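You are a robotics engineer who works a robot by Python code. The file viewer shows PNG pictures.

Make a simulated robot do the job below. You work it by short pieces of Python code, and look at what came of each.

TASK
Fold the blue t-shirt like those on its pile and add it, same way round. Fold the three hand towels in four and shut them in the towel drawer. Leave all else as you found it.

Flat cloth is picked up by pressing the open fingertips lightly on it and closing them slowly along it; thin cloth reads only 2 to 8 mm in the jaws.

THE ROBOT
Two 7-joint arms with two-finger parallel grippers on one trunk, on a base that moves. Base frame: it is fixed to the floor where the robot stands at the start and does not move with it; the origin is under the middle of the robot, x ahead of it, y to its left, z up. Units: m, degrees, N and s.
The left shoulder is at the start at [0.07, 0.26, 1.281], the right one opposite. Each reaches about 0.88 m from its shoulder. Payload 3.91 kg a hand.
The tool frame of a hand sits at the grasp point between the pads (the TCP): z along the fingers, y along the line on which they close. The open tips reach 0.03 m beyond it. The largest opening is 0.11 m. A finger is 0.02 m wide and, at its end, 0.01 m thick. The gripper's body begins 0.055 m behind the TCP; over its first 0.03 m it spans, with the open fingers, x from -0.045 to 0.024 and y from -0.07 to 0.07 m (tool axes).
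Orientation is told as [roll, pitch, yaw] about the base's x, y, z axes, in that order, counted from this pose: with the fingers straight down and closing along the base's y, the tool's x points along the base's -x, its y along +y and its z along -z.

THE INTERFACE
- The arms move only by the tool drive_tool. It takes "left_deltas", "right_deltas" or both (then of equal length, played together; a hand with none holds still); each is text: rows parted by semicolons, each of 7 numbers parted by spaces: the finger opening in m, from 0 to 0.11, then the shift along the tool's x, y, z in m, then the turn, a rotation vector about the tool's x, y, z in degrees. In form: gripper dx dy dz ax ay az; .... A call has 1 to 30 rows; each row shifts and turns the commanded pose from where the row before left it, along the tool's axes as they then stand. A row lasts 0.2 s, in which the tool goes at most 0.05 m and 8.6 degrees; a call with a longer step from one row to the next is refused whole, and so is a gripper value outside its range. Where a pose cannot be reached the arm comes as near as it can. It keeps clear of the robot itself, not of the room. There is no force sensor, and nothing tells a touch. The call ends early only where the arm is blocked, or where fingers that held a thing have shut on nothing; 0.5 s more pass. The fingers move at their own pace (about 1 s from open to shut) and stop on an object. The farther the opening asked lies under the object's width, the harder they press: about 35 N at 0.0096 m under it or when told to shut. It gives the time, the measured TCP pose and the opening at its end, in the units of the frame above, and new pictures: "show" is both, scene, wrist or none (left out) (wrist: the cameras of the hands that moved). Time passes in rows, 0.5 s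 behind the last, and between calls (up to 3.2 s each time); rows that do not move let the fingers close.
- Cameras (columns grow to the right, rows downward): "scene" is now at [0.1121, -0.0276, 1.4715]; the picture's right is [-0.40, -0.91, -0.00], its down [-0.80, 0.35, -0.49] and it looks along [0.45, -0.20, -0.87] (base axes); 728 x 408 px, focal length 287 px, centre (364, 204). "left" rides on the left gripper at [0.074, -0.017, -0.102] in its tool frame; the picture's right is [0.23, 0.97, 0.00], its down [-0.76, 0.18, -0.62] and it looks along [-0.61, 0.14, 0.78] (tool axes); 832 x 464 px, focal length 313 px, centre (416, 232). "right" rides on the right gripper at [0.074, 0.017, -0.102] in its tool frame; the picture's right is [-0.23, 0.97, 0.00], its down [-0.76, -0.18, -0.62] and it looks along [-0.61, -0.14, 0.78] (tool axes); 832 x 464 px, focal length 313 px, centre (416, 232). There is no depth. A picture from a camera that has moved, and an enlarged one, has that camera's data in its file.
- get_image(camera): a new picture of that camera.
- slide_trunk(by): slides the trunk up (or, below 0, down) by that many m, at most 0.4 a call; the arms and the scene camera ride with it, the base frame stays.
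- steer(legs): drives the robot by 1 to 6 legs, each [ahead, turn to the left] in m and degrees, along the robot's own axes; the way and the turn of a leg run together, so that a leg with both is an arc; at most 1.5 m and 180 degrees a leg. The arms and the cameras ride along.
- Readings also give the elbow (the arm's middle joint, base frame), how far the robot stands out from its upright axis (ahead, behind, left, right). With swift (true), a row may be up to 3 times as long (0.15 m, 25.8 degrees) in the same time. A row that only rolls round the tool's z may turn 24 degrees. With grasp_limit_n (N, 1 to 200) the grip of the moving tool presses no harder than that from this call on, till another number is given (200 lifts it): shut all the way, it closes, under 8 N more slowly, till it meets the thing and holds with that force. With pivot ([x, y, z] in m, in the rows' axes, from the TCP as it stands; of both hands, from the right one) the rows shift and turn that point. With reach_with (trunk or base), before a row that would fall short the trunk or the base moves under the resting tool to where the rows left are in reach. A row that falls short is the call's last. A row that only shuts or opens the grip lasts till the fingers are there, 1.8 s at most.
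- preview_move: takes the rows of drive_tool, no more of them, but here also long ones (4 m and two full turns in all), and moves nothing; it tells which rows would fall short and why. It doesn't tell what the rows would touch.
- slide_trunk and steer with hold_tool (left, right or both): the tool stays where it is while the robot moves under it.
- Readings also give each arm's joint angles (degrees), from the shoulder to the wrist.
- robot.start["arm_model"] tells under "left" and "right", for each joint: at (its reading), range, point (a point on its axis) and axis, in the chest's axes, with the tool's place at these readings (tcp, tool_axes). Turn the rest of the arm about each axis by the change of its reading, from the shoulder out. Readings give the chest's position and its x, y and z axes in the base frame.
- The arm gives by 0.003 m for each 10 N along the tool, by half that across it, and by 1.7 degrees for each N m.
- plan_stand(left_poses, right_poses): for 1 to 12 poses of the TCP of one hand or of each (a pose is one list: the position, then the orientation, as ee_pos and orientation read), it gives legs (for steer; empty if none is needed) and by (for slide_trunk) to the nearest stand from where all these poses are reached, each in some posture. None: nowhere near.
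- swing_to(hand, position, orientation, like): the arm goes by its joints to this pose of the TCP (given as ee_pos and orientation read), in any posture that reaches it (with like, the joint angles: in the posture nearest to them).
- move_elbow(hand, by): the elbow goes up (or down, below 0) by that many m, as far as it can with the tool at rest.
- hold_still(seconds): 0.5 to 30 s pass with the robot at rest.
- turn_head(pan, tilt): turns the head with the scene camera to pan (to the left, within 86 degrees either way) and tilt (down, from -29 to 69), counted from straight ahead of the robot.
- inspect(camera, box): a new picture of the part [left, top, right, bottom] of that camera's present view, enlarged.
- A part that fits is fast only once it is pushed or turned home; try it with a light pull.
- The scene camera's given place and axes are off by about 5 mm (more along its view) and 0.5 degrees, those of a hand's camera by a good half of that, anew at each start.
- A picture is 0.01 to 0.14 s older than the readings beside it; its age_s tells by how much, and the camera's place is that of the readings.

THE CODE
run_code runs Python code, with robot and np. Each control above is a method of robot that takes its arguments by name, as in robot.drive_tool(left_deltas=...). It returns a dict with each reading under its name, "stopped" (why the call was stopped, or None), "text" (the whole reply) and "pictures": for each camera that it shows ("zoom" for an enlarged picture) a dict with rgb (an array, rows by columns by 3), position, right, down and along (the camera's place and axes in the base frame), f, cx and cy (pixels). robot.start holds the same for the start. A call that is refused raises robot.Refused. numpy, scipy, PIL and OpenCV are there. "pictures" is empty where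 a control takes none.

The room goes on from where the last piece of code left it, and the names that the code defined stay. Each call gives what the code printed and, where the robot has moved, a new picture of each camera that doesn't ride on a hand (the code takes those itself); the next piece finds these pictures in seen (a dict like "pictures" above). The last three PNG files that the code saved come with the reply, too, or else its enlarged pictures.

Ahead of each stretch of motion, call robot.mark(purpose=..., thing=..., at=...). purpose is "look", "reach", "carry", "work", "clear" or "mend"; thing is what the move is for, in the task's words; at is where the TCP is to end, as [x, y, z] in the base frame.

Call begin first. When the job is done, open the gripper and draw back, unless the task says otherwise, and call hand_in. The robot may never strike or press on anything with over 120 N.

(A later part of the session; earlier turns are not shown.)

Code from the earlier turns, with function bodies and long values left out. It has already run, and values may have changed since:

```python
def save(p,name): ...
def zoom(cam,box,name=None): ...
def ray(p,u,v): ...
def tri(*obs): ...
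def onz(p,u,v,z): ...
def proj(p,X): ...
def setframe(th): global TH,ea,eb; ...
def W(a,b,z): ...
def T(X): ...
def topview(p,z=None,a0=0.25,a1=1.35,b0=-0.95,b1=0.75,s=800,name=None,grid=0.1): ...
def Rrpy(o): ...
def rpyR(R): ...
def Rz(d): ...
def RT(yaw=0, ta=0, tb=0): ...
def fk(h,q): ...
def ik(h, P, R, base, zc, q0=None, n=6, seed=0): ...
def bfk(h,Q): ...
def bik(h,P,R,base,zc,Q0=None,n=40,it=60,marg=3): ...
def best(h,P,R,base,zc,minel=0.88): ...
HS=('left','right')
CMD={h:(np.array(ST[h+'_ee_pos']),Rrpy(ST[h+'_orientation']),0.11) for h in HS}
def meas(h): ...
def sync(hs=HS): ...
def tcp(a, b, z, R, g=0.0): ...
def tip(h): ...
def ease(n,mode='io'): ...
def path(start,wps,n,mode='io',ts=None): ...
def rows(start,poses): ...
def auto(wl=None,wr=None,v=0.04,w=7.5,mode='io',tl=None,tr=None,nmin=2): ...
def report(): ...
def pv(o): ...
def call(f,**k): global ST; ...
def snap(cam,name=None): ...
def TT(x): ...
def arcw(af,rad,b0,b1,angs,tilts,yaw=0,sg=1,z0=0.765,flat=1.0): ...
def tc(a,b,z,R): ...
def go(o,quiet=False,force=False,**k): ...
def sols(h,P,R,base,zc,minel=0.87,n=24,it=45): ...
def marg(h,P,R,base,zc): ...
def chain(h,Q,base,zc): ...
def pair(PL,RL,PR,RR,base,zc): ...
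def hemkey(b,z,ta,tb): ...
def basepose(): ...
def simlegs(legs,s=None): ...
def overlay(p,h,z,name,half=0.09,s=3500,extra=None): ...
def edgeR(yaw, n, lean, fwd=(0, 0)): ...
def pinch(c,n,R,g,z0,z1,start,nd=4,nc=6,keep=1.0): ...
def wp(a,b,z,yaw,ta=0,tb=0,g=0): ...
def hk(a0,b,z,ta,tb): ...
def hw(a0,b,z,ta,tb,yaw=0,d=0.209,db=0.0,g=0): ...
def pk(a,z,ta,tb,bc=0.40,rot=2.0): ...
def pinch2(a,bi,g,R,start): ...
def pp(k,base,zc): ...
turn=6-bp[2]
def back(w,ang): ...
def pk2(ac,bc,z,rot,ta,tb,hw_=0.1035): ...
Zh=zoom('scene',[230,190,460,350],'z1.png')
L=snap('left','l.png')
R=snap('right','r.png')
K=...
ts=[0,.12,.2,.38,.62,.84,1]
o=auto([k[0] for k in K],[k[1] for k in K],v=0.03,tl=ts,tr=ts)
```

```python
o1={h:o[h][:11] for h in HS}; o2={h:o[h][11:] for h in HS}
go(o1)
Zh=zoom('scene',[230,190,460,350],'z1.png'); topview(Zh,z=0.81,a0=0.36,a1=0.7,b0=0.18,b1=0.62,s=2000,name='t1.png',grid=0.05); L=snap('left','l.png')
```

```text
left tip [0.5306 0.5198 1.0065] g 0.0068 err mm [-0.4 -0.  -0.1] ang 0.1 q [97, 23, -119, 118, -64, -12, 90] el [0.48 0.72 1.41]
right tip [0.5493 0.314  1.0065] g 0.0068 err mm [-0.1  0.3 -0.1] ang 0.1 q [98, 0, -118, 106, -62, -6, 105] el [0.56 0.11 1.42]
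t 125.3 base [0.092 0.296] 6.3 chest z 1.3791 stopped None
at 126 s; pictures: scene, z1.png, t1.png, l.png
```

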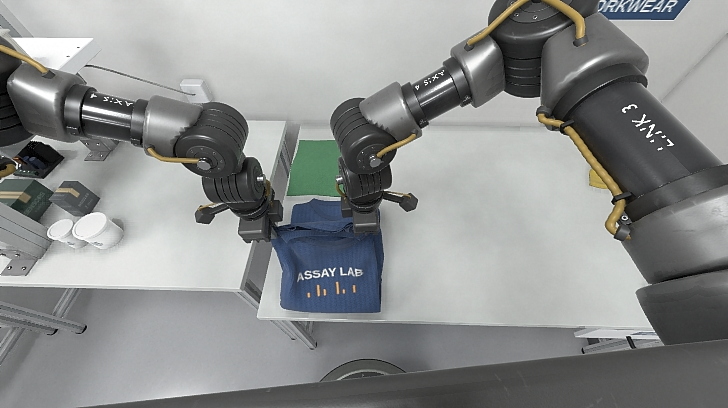

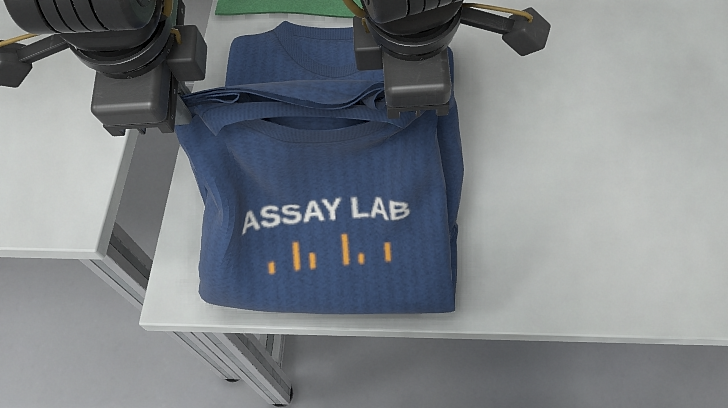

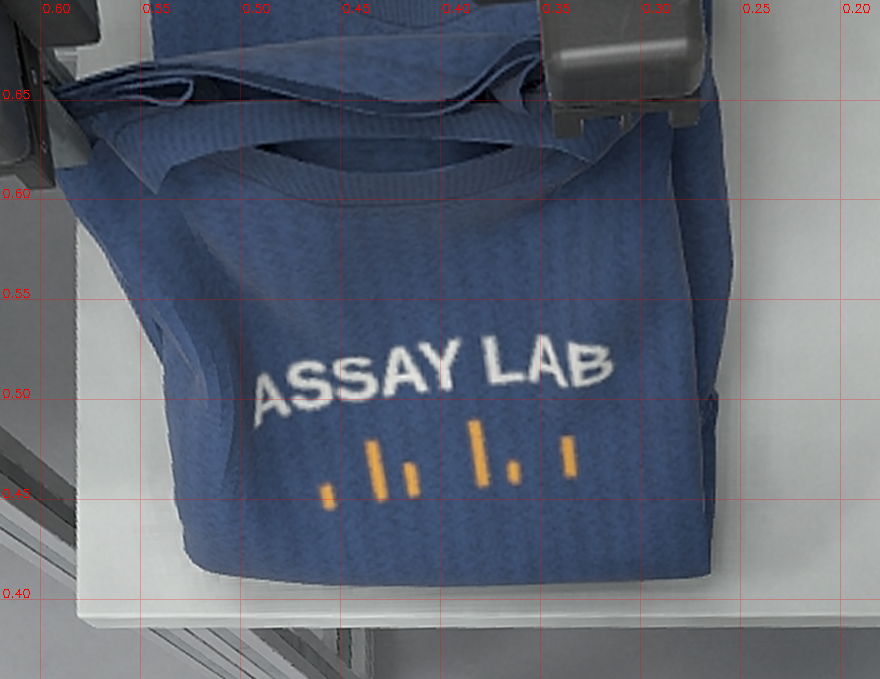

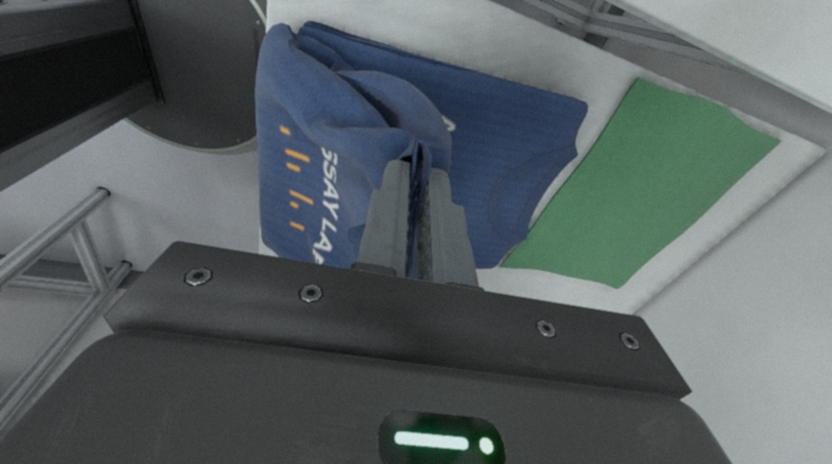

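```python
K=[pk2(.615,.416,1.005,4,9,0),pk2(.675,.415,.935,3,12,0),pk2(.708,.415,.865,3,14,0)]
o=auto([k[0] for k in K],[k[1] for k in K],v=0.03)
go(o)
Zh=zoom('scene',[230,170,460,350],'z1.png'); topview(Zh,z=0.812,a0=0.36,a1=0.8,b0=0.18,b1=0.62,s=2000,name='t1.png',grid=0.05); R=snap('right','r.png')
```

```text
left tip [0.7026 0.5185 0.8648] g 0.0068 err mm [ 0.   0.1 -0.1] ang 0.2 q [78, 11, -122, 65, -46, -8, 54] el [0.49 0.65 1.29]
right tip [0.7134 0.3117 0.8649] g 0.0068 err mm [-0. -0. -0.] ang 0.1 q [78, -5, -125, 56, -51, -6, 70] el [0.55 0.14 1.28]
t 129.1 base [0.092 0.296] 6.3 chest z 1.3791 stopped None
at 129 s; pictures: scene, z1.png, t1.png, r.png
```

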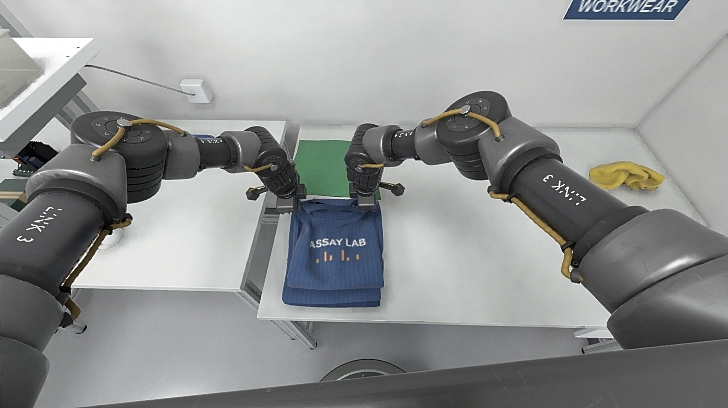

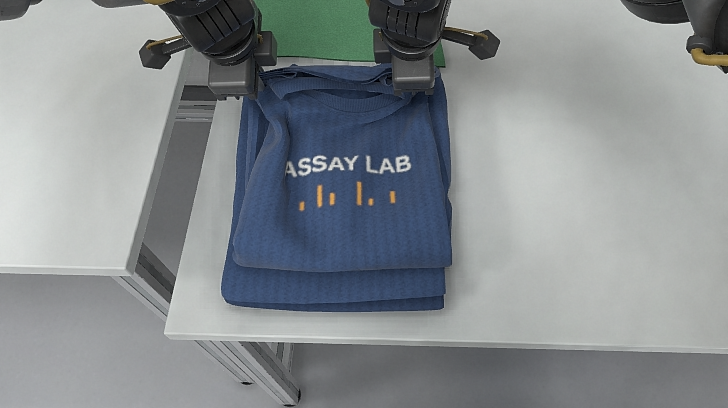

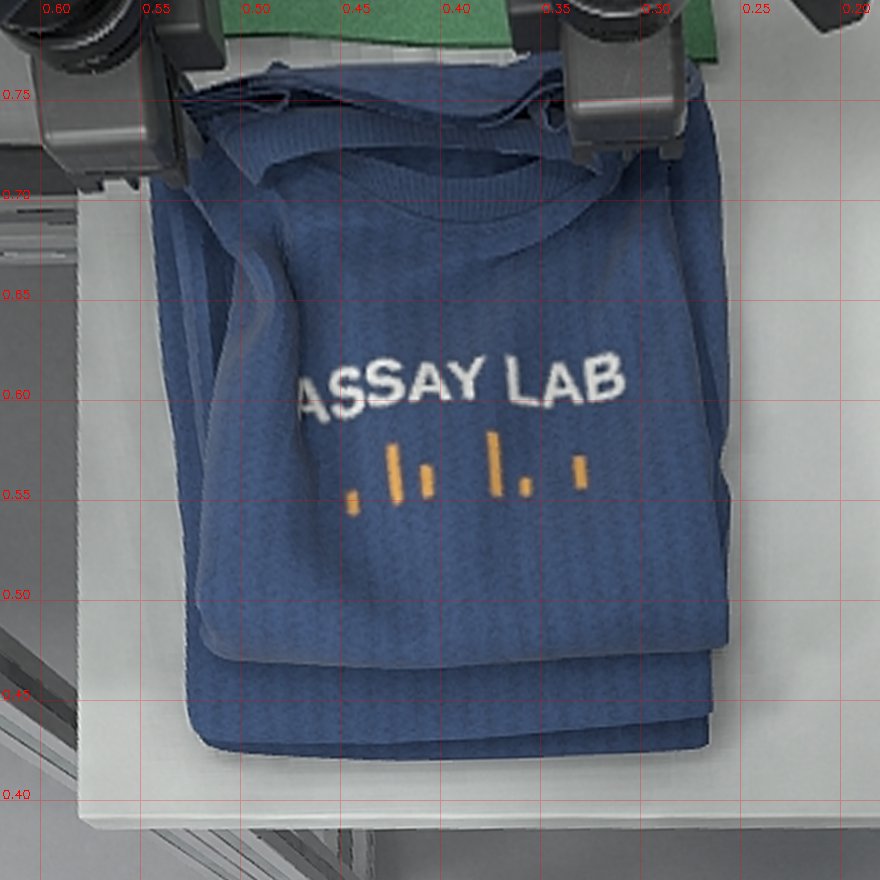

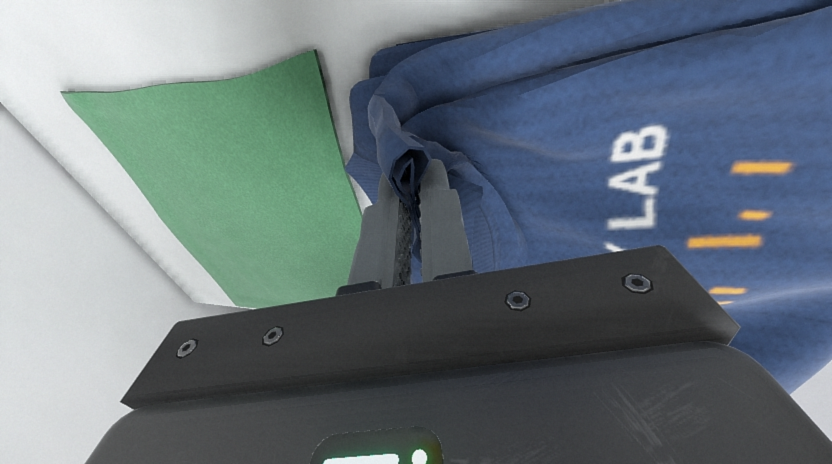

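```python
for tb in (14,10,6):
    K=[pk2(.64,.412,.95,3,10,tb*.5),pk2(.545,.41,1.04,3,6,tb*.85),pk2(.465,.408,1.108,5,3,tb,hw_=.1055)]
    o=auto([k[0] for k in K],[k[1] for k in K],v=0.035)
    t=robot.preview_move(**{h+'_deltas':rows(CMD[h],o[h])[0] for h in o})['text']; print(tb,t)
    if 'every row' in t: break
robot.mark(purpose='mend',thing='the folded blue t-shirt (lay it square on the pile)',at=K[-1][1][0].round(3).tolist())
go(o)
Zh=zoom('scene',[230,190,460,350],'z1.png'); L=snap('left','l.png'); R=snap('right','r.png')
```

```text
14 every row is in reach
left tip [0.4549 0.5132 1.1056] g 0.0068 err mm [-0.9  0.1 -0.1] ang 0.2 q [114, 10, -118, 135, -71, 4, 117] el [0.48 0.64 1.52]
right tip [0.4741 0.302  1.1057] g 0.0068 err mm [-0.2 -1.   0. ] ang 0.1 q [102, 13, -101, 132, -66, -7, 119] el [0.56 0.03 1.45]
t 132.6 base [0.092 0.296] 6.3 chest z 1.3796 stopped None
at 134 s; pictures: scene, z1.png, l.png, r.png
```

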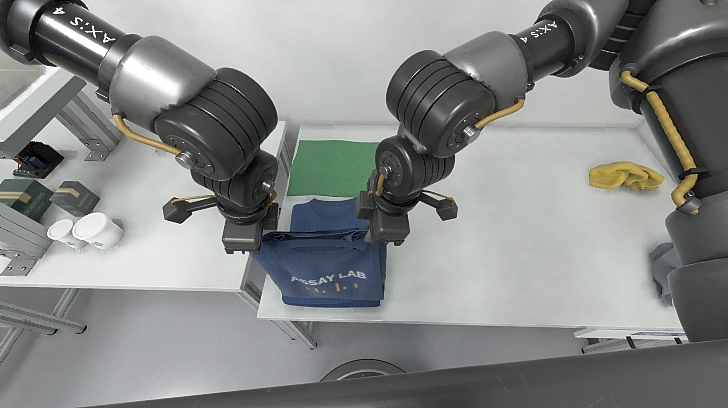

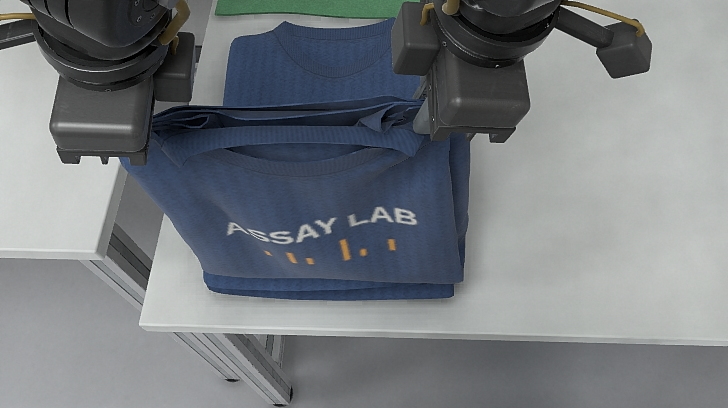

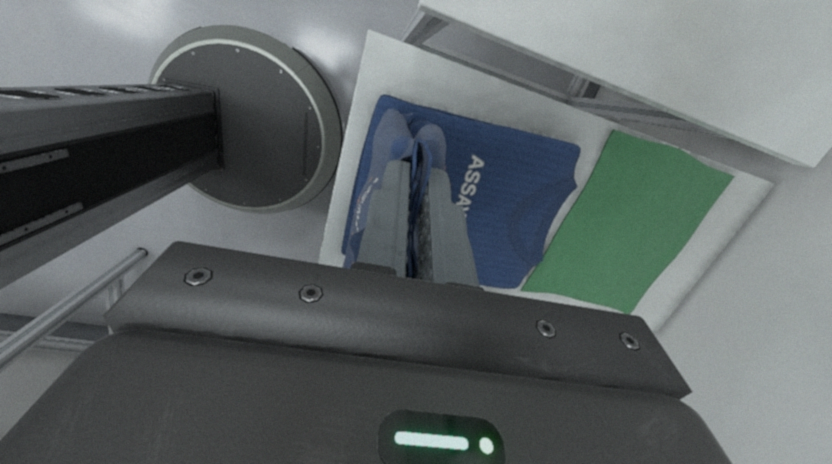

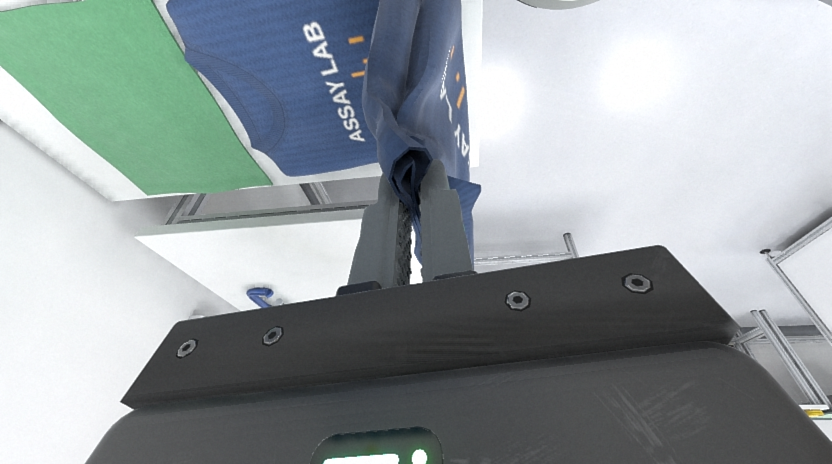

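```python
print(T(onz(Zh,463,281,.82)).round(3),T(onz(Zh,217,275,.82)).round(3))
h_=.1055
K=[pk2(.476,.415,1.072,4,3,14,h_),pk2(.525,.415,1.02,4,5,14,h_),pk2(.592,.415,.955,3,8,14,h_),pk2(.645,.415,.895,3,10,14,h_),pk2(.668,.415,.852,3,11,14,h_)]
o=auto([k[0] for k in K],[k[1] for k in K],v=0.028)
robot.mark(purpose='carry',thing='the folded blue t-shirt (onto its pile)',at=K[-1][1][0].round(3).tolist())
go(o)
Zh=zoom('scene',[230,170,460,350],'z1.png'); topview(Zh,z=0.815,a0=0.36,a1=0.8,b0=0.18,b1=0.62,s=2000,name='t1.png',grid=0.05); R=snap('right','r.png')
```

```text
[0.441 0.257 0.82 ] [0.44  0.509 0.82 ]
left tip [0.662  0.5209 0.8496] g 0.0068 err mm [-0.5  0.5 -0.1] ang 0.1 q [77, 3, -126, 65, -59, -14, 64] el [0.5  0.6  1.28]
right tip [0.6736 0.31   0.8494] g 0.0068 err mm [ 0.1  0.3 -0.3] ang 0.3 q [74, 9, -116, 72, -41, -12, 65] el [0.55 0.05 1.26]
t 137.5 base [0.092 0.296] 6.3 chest z 1.3799 stopped None
at 138 s; pictures: scene, z1.png, t1.png, r.png
```

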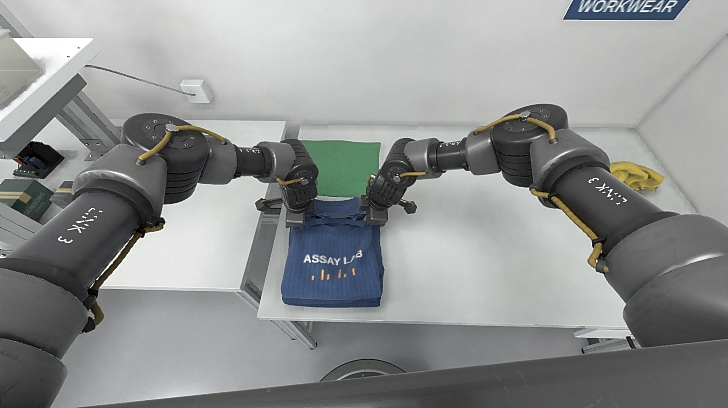

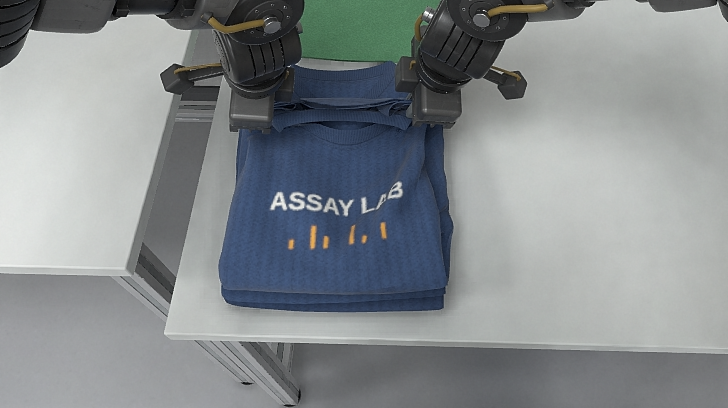

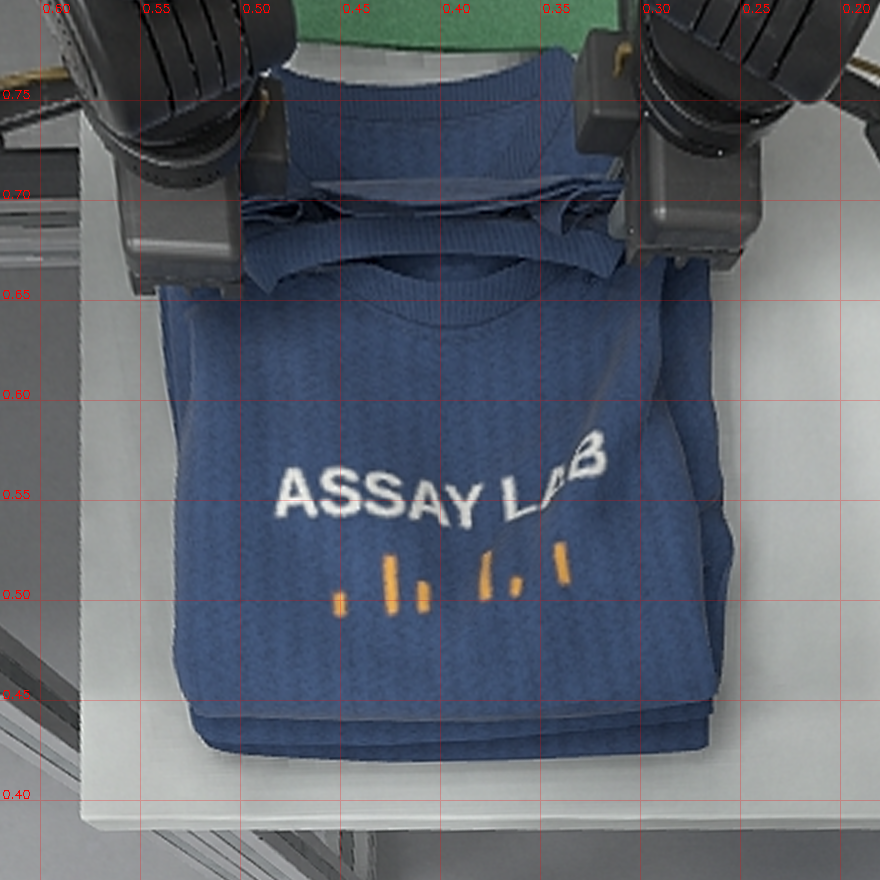

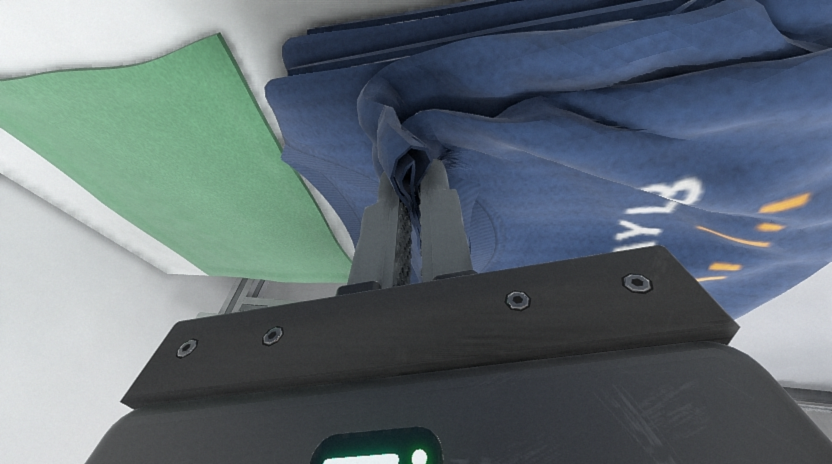

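```python
def pk3(ac,z,ta,tb,g,h=0.1055):
    l,r=pk2(ac,.414,z,3,ta,tb,h); return (l[0],l[1],g),(r[0],r[1],g)
def seq(*segs):
    out={'left':[],'right':[]}; cur=dict(CMD)
    for ks,n,mode,ts in segs:
        for i,h in enumerate(HS):
            p=path(cur[h],[k[i] for k in ks],n,mode,ts); out[h]+=p; cur[h]=p[-1]
    return out
o=seq(([pk3(.688,.824,11,6,0)],3,'io',None),([pk3(.703,.823,12,4,.034)],3,'lin',None),([pk3(.785,.821,19,2,.034),pk3(.78,.87,22,2,.034)],10,'io',[0,.65,1]))
pv(o)
```

```text
every row is in reach
at 138 s; pictures: scene
```

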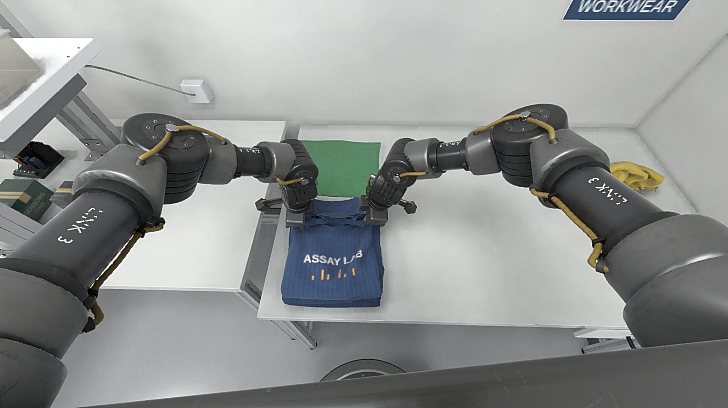

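```python
go({h:o[h][:6] for h in HS})
zoom('left',[200,40,640,290],'z1.png');zoom('right',[200,40,640,290],'z2.png');Zh=zoom('scene',[260,180,420,320],'z3.png')
```

```text
left tip [0.6974 0.5193 0.8229] g 0.0342 err mm [-0.1 -0.   0.5] ang 0.1 q [73, 6, -122, 54, -48, -7, 50] el [0.49 0.61 1.25]
right tip [0.7088 0.3084 0.8231] g 0.0338 err mm [ 0.3 -0.2  0.7] ang 0.2 q [71, -3, -120, 49, -47, -6, 61] el [0.54 0.13 1.24]
t 139.4 base [0.092 0.296] 6.3 chest z 1.3797 stopped None
at 140 s; pictures: scene, z1.png, z2.png, z3.png
```

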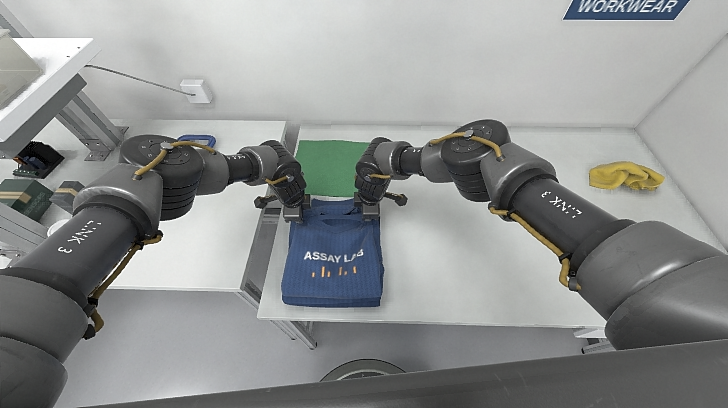

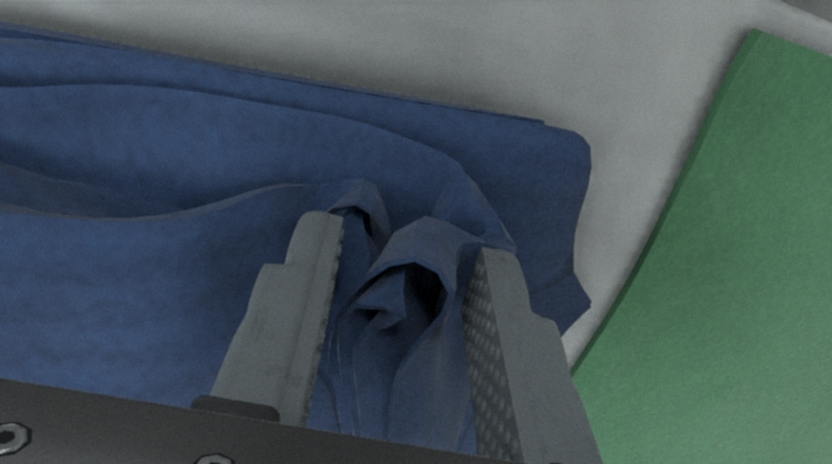

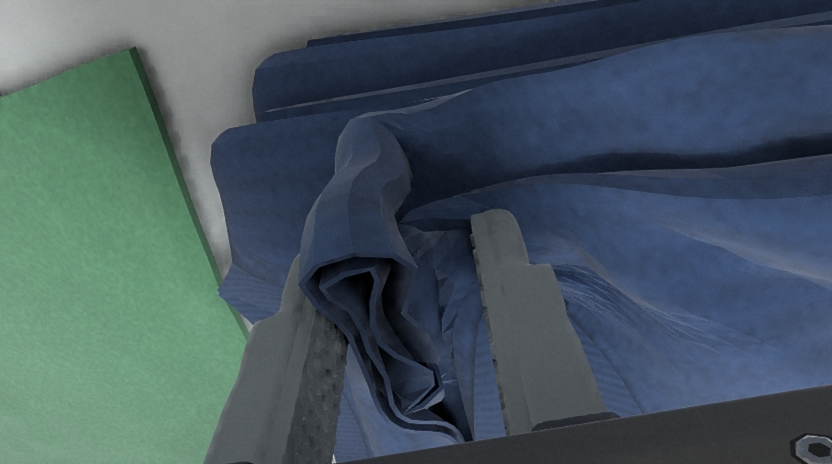

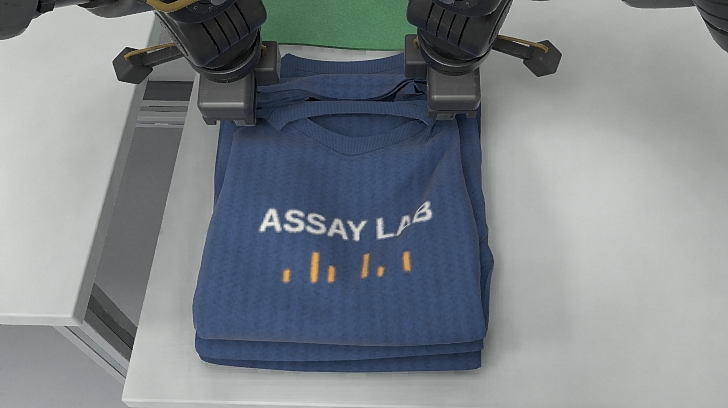

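```python
robot.mark(purpose='clear',thing='the folded blue t-shirt (smooth the shoulders and let go)',at=o['right'][-1][0].round(3).tolist())
go({h:o[h][6:] for h in HS})
snap('left','l.png');snap('right','r.png');Zh=zoom('scene',[260,180,420,320],'z3.png')
```

```text
left tip [0.7743 0.5194 0.8698] g 0.0342 err mm [-0.1  0.   0. ] ang 0.1 q [74, 7, -114, 47, -44, -11, 41] el [0.49 0.62 1.26]
right tip [0.7857 0.3083 0.8697] g 0.0338 err mm [ 0.3 -0.4 -0.1] ang 0.2 q [52, -1, -49, 42, -41, -57, -6] el [0.49 0.11 1.16]
t 143.5 base [0.092 0.296] 6.3 chest z 1.3798 stopped None
at 143 s; pictures: scene, l.png, r.png, z3.png
```

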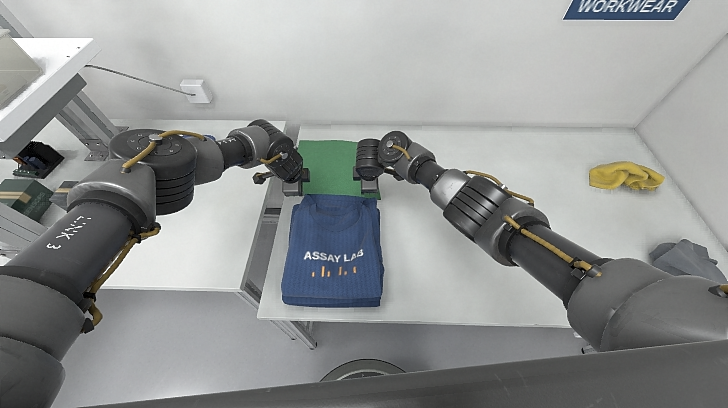

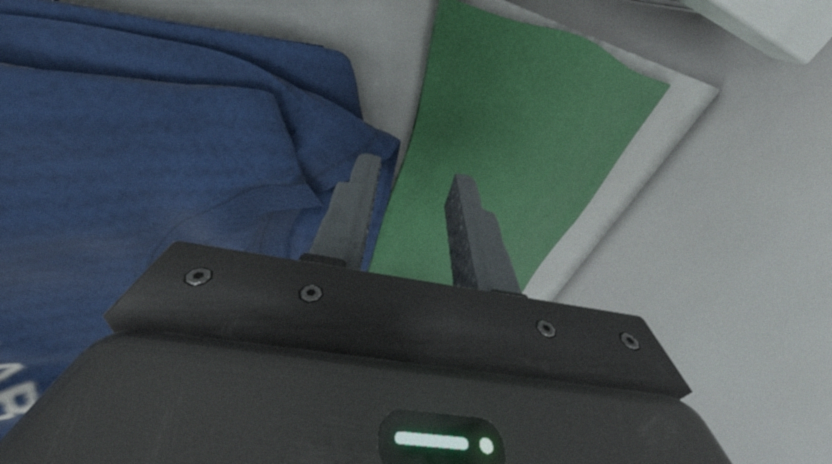

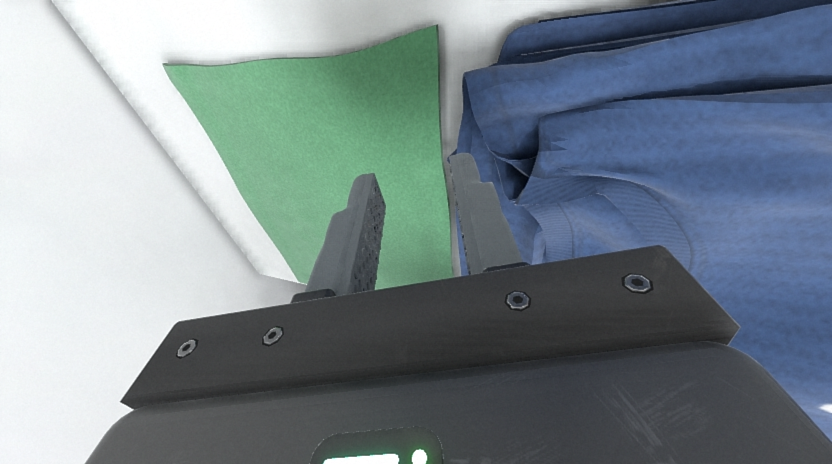

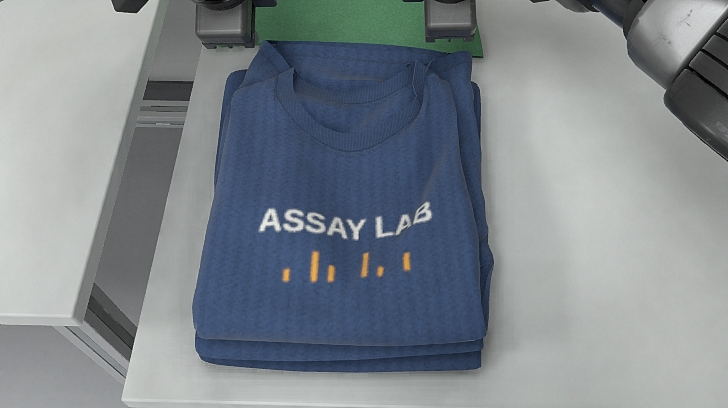

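```python
topview(Zh,z=0.812,a0=0.38,a1=0.84,b0=0.2,b1=0.6,s=2000,name='t1.png',grid=0.05)
ZR=zoom('right',[420,0,832,260],'z1.png'); ZL=zoom('left',[0,0,430,280],'z2.png')
```

```text
at 143 s; pictures: t1.png, z1.png, z2.png
```

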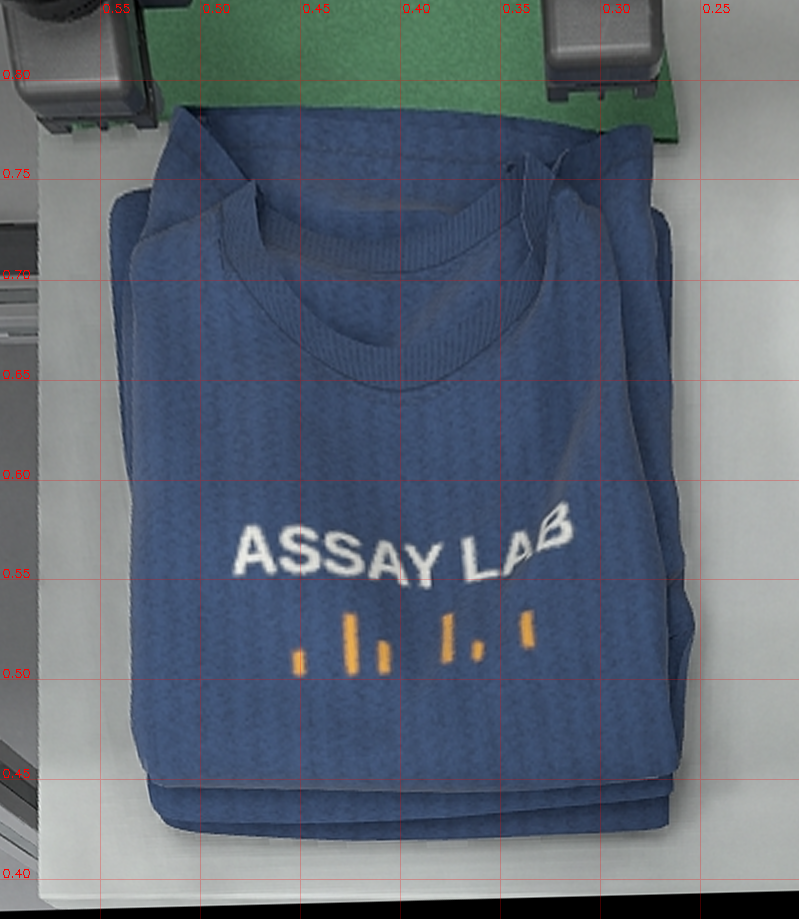

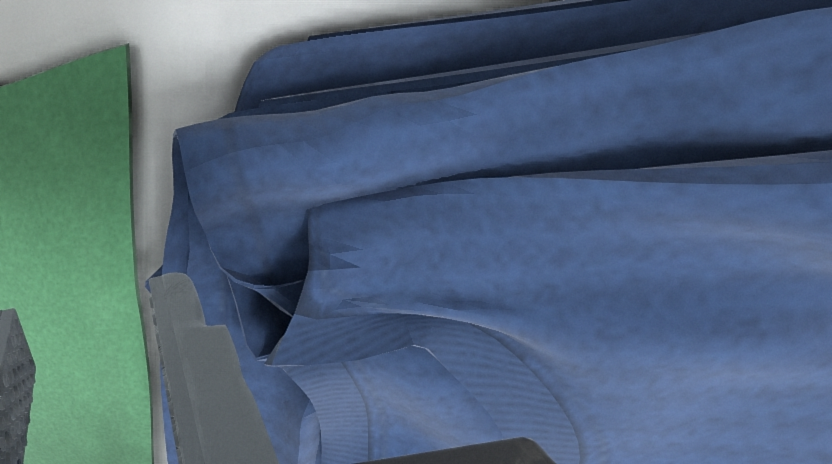

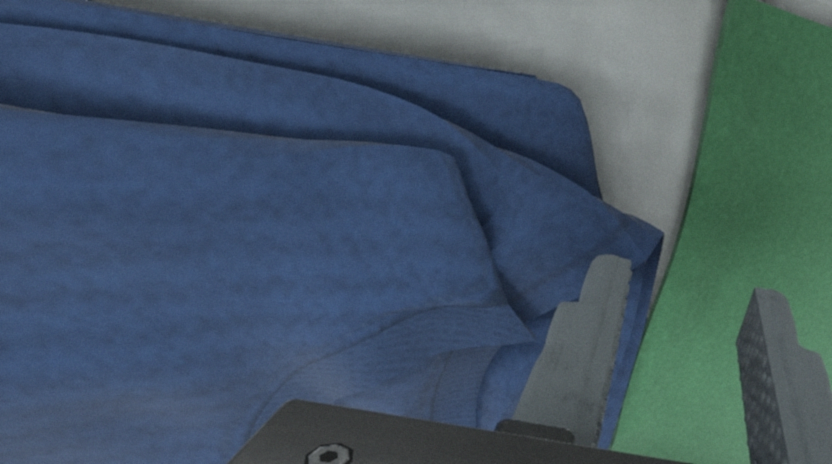

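```python
Zc=zoom('scene',[285,185,395,240],'z1.png')
for nm,a,b in [('R shoulder',(Zh,449,86),(ZR,309,210)),('L shoulder',(Zh,233,95),(ZL,455,153)),('R tip',(Zh,417,61),(ZR,267,362)),('L tip',(Zh,293,68),(ZL,532,342)),('R hem',(Zh,472,53),(ZR,175,131)),('L hem',(Zh,264,41),(ZL,663,234))]:
    print(nm,TT(tri(a,b)))
R=snap('right'); print('B',TT(tri((Zh,425,210),(R,828,212))))
```

```text
R shoulder (array([0.7337, 0.3006, 0.8083]), [0.0024, 0.0024])
L shoulder (array([0.7139, 0.5341, 0.8106]), [0.0018, 0.0018])
R tip (array([0.7412, 0.3344, 0.8427]), [0.0007, 0.0007])
L tip (array([0.7421, 0.4715, 0.8219]), [0.0002, 0.0002])
R hem (array([0.7713, 0.2742, 0.8178]), [0.0006, 0.0006])
L hem (array([0.7909, 0.5131, 0.8056]), [0.0001, 0.0001])
B (array([0.5942, 0.3363, 0.8052]), [0.0186, 0.0186])
at 143 s; pictures: z1.png
```

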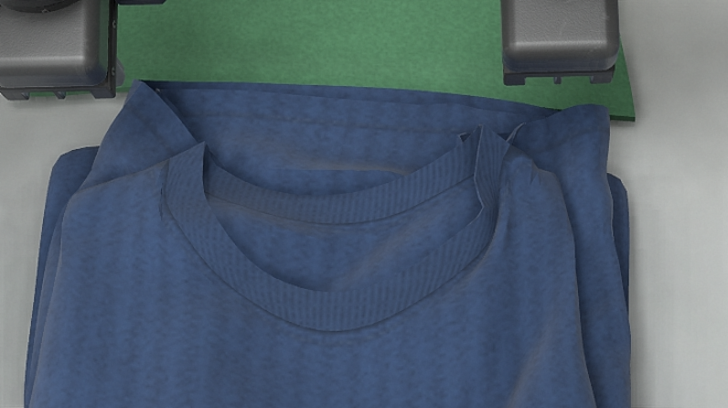

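```python
def two(l,r): return (l,r)
A=two(wp(.74,.482,.85,272,10,-8,.036),wp(.738,.33,.862,92,10,8,.036))
B=two(wp(.733,.479,.8135,272,7,-8,.036),wp(.731,.332,.826,92,7,8,.036))
C=two(wp(.72,.479,.8135,272,6,-8,0),wp(.724,.332,.826,92,6,8,0))
D=two(wp(.735,.479,.835,272,8,-8,0),wp(.737,.332,.842,92,8,8,0))
E=two(wp(.765,.48,.826,272,14,-8,0),wp(.768,.333,.83,92,14,8,0))
o=seq(([A,B],7,'io',None),([C],5,'lin',None),([C],1,'lin',None),([D,E],6,'io',None))
pv(o)
```

```text
every row is in reach
at 143 s; pictures: scene
```

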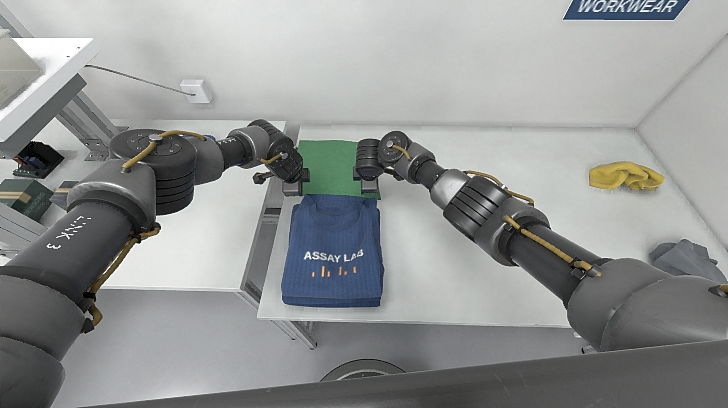

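```python
robot.mark(purpose='mend',thing='the folded blue t-shirt (draw the collar level with the hem)',at=E[1][0].round(3).tolist())
go({h:o[h][:7] for h in HS})
zoom('left',[240,60,600,270],'z1.png');zoom('right',[240,60,600,270],'z2.png');
```

```text
left tip [0.733  0.4785 0.8127] g 0.0342 err mm [-0.1 -0.3  0.6] ang 0.4 q [66, -8, -131, 14, -42, 28, 41] el [0.47 0.52 1.21]
right tip [0.7314 0.332  0.8251] g 0.0369 err mm [0.2 0.1 0.4] ang 0.4 q [52, -7, -38, 25, -46, -52, -11] el [0.49 0.14 1.17]
t 145.3 base [0.092 0.296] 6.3 chest z 1.3794 stopped None
at 146 s; pictures: scene, z1.png, z2.png
```

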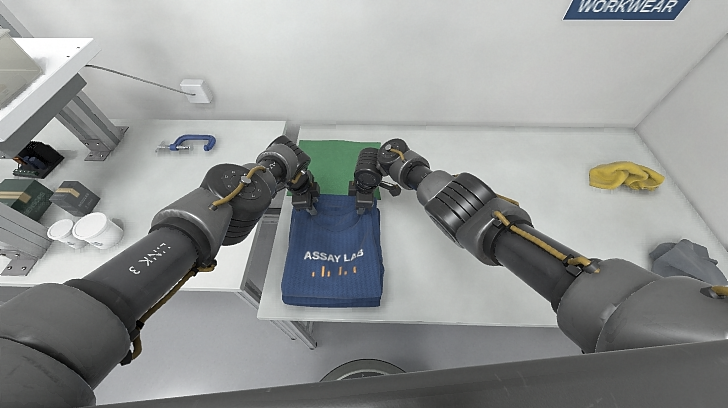

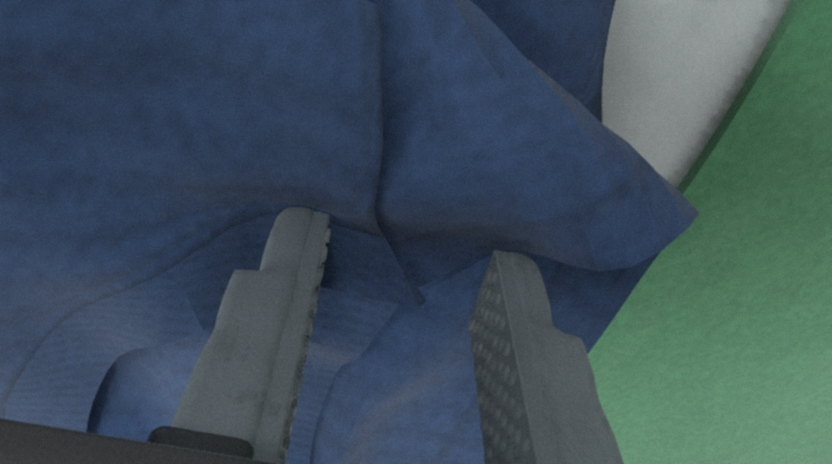

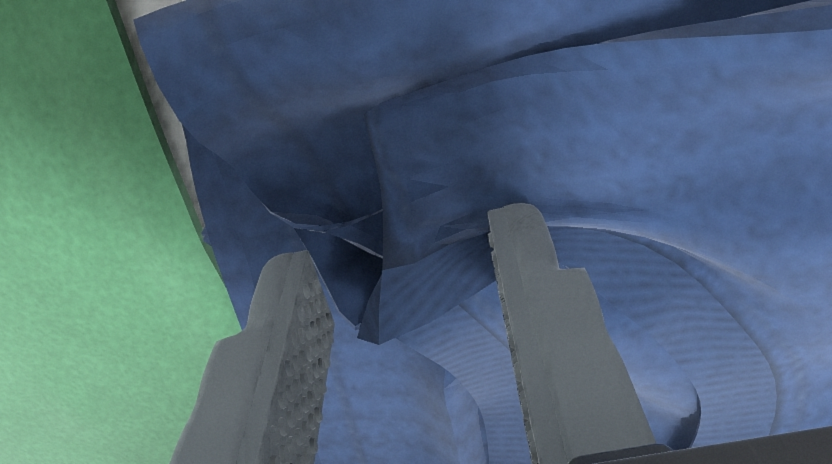

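```python
wl=[wp(.733,.47,.845,272,9,-6,.036),wp(.722,.405,.843,272,9,0,.036)]
wr=[wp(.735,.325,.87,92,12,6,.036),wp(.73,.22,.88,92,14,4,.036)]
o=auto(wl,wr,v=0.03); go(o)
ZL=zoom('left',[230,20,610,260],'z1.png'); Zc=zoom('scene',[285,185,395,240],'z2.png')
```

```text
left tip [0.7222 0.404  0.8437] g 0.0342 err mm [ 0.2 -1.   0.8] ang 0.0 q [69, -14, -117, 23, -55, 5, 40] el [0.48 0.48 1.24]
right tip [0.7306 0.2201 0.8796] g 0.0369 err mm [ 0.5 -0.   0.2] ang 0.2 q [43, 9, -31, 61, -72, -65, 10] el [0.47 0.03 1.12]
t 147.4 base [0.092 0.296] 6.3 chest z 1.3794 stopped None
at 147 s; pictures: scene, z1.png, z2.png
```

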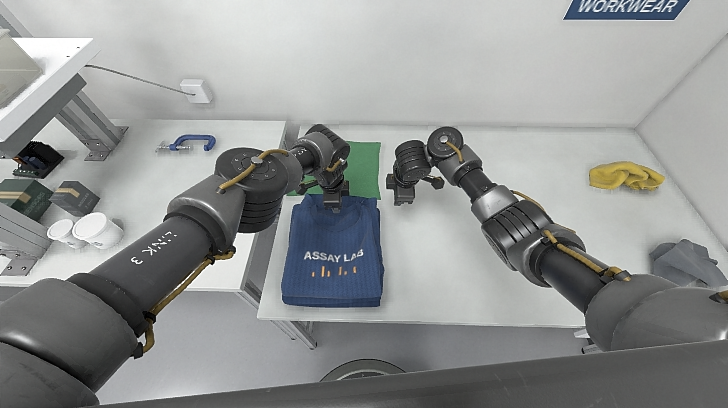

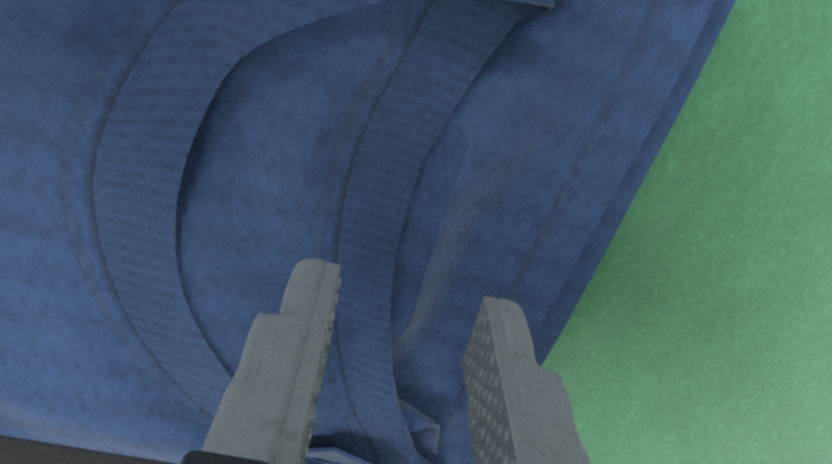

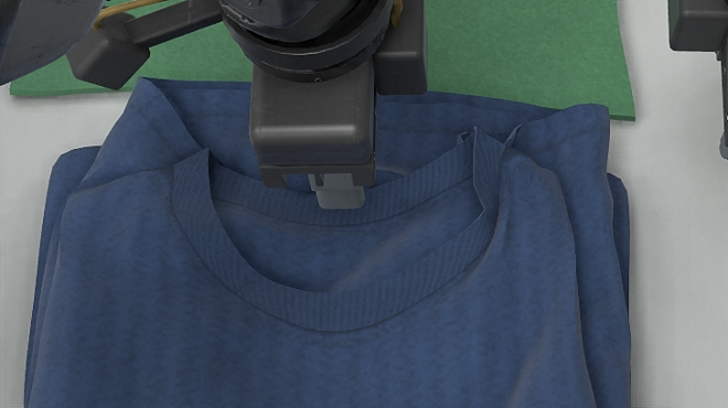

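```python
for nm,q in [('back edge',(385,186)),('back edge L',(250,180)),('front edge',(330,292)),('hem edge',(440,92)),('ridge',(392,168))]:
    print(nm,[(z,T(onz(Zc,*q,z))[:2].round(3).tolist(),proj(ZL,onz(Zc,*q,z)).round(0).tolist()) for z in (.80,.81,.82)])
```

```text
back edge [(0.8, [0.734, 0.384], [406.0, 303.0]), (0.81, [0.727, 0.383], [389.0, 319.0]), (0.82, [0.721, 0.382], [371.0, 336.0])]
back edge L [(0.8, [0.736, 0.451], [478.0, 85.0]), (0.81, [0.729, 0.449], [461.0, 96.0]), (0.82, [0.722, 0.447], [441.0, 109.0])]
front edge [(0.8, [0.673, 0.406], [217.0, 201.0]), (0.81, [0.667, 0.404], [190.0, 216.0]), (0.82, [0.661, 0.403], [161.0, 233.0])]
hem edge [(0.8, [0.792, 0.36], [535.0, 381.0]), (0.81, [0.785, 0.359], [525.0, 397.0]), (0.82, [0.777, 0.358], [514.0, 414.0])]
ridge [(0.8, [0.745, 0.381], [434.0, 315.0]), (0.81, [0.738, 0.38], [419.0, 331.0]), (0.82, [0.731, 0.379], [403.0, 348.0])]
at 147 s; pictures: none, as the robot has not moved
```

```python
call(robot.slide_trunk,by=-0.028)
A=wp(.7195,.412,.8058,272,3,0,.031); B=wp(.715,.412,.8055,272,2,0,0)
pl=path(CMD['left'],[A],3); go({'left':pl})
zoom('left',[260,70,580,250],'z1.png')
pl=path(CMD['left'],[B],5,'lin'); go({'left':pl+[pl[-1]]})
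zoom('left',[260,70,580,250],'z2.png');
```

```text
left tip [0.7217 0.4048 0.8157] g 0.0342 err mm [0. 0. 0.] ang 0.0 q [69, -14, -118, 23, -55, 6, 41] el [0.48 0.48 1.21]
right tip [0.7307 0.2197 0.8526] g 0.0369 err mm [0. 0. 0.] ang 0.0 q [43, 9, -31, 61, -72, -65, 10] el [0.47 0.03 1.1 ]
t 148.5 base [0.092 0.296] 6.3 chest z 1.3515 stopped None
NOT RUN: left hand would fall short: row 3 (row 3: joint 3 at its end (1 is at the shoulder); short by 0.004 m and 2.0 degrees; another posture of the arm reaches the last pose; with reach_with the robot looks for a place from which the rows are in reach)
Traceback (most recent call last):
  File "code100", line 4, in <module>
    pl=path(CMD['left'],[A],3); go({'left':pl})
                                ~~^^^^^^^^^^^^^
  File "code37", line 10, in go
    print('NOT RUN:',t); raise Exception('out of reach')
                         ^^^^^^^^^^^^^^^^^^^^^^^^^^^^^^^
Exception: out of reach
at 148 s; pictures: scene
```

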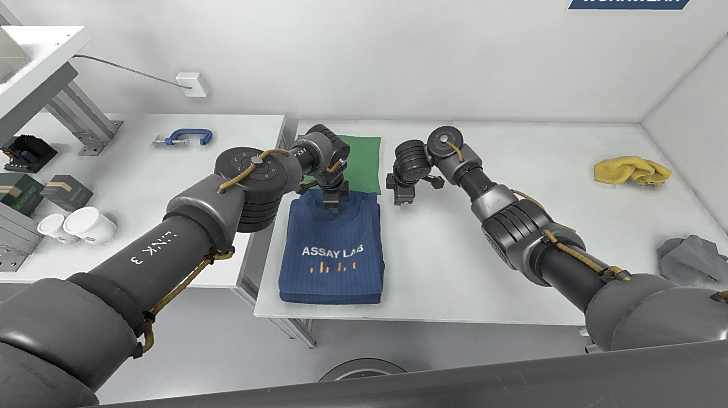

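```python
A=wp(.7195,.41,.807,272,4,-10,.031); B=wp(.715,.41,.8067,272,3,-10,0)
pl=path(CMD['left'],[A],3); go({'left':pl})
zoom('left',[260,70,580,250],'z1.png')
pl=path(CMD['left'],[B],5,'lin'); go({'left':pl+[pl[-1]]})
zoom('left',[260,70,580,250],'z2.png');
```

```text
left tip [0.7197 0.4094 0.8052] g 0.0312 err mm [ 0.1 -0.5 -0.1] ang 0.3 q [68, -12, -127, 17, -48, 27, 43] el [0.47 0.49 1.2 ]
right tip [0.7301 0.2195 0.8511] g 0.0369 err mm [-0.5 -0.2 -1.4] ang 0.1 q [43, 9, -31, 61, -72, -65, 10] el [0.47 0.03 1.09]
t 149.5 base [0.092 0.296] 6.3 chest z 1.3508 stopped None
left tip [0.7152 0.4099 0.8045] g 0.0 err mm [ 0.2 -0.1 -0.4] ang 0.1 q [69, -12, -129, 20, -46, 28, 46] el [0.48 0.5  1.2 ]
right tip [0.7302 0.2197 0.8513] g 0.0369 err mm [-0.4  0.  -1.2] ang 0.1 q [43, 9, -31, 61, -72, -65, 10] el [0.47 0.03 1.1 ]
t 151.2 base [0.092 0.296] 6.3 chest z 1.3512 stopped None
at 151 s; pictures: scene, z1.png, z2.png
```

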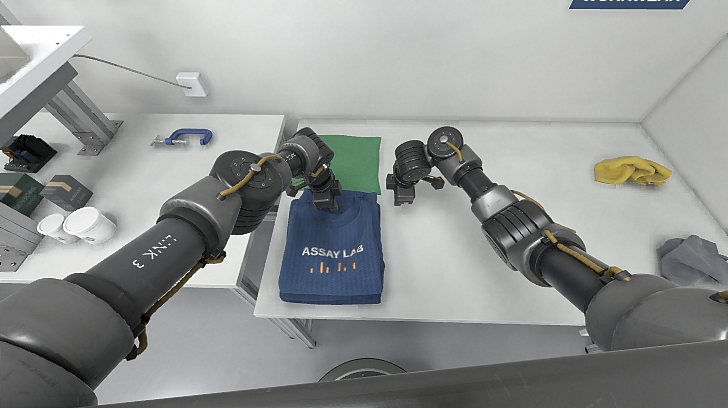

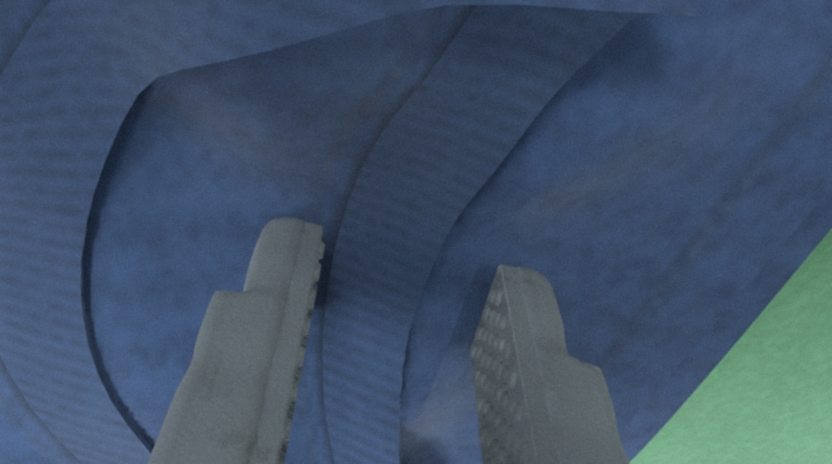

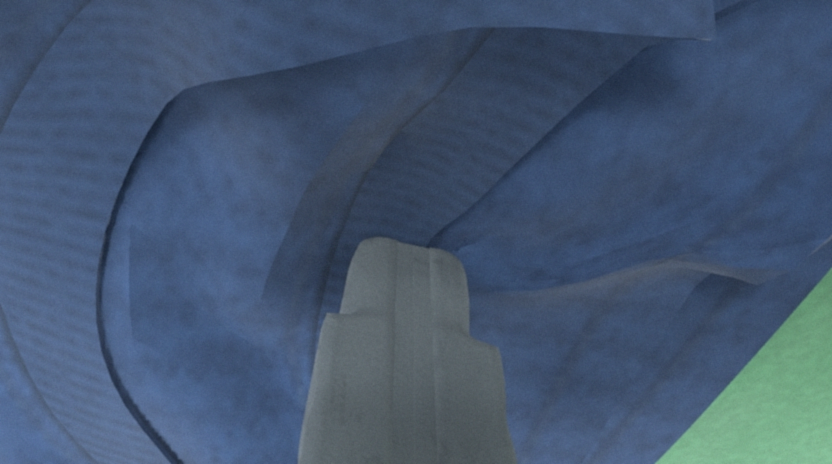

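```python
ZL=zoom('left',[300,0,620,180],'z1.png'); Zc=zoom('scene',[280,180,390,235],'z2.png')
```

```text
at 151 s; pictures: z1.png, z2.png
```

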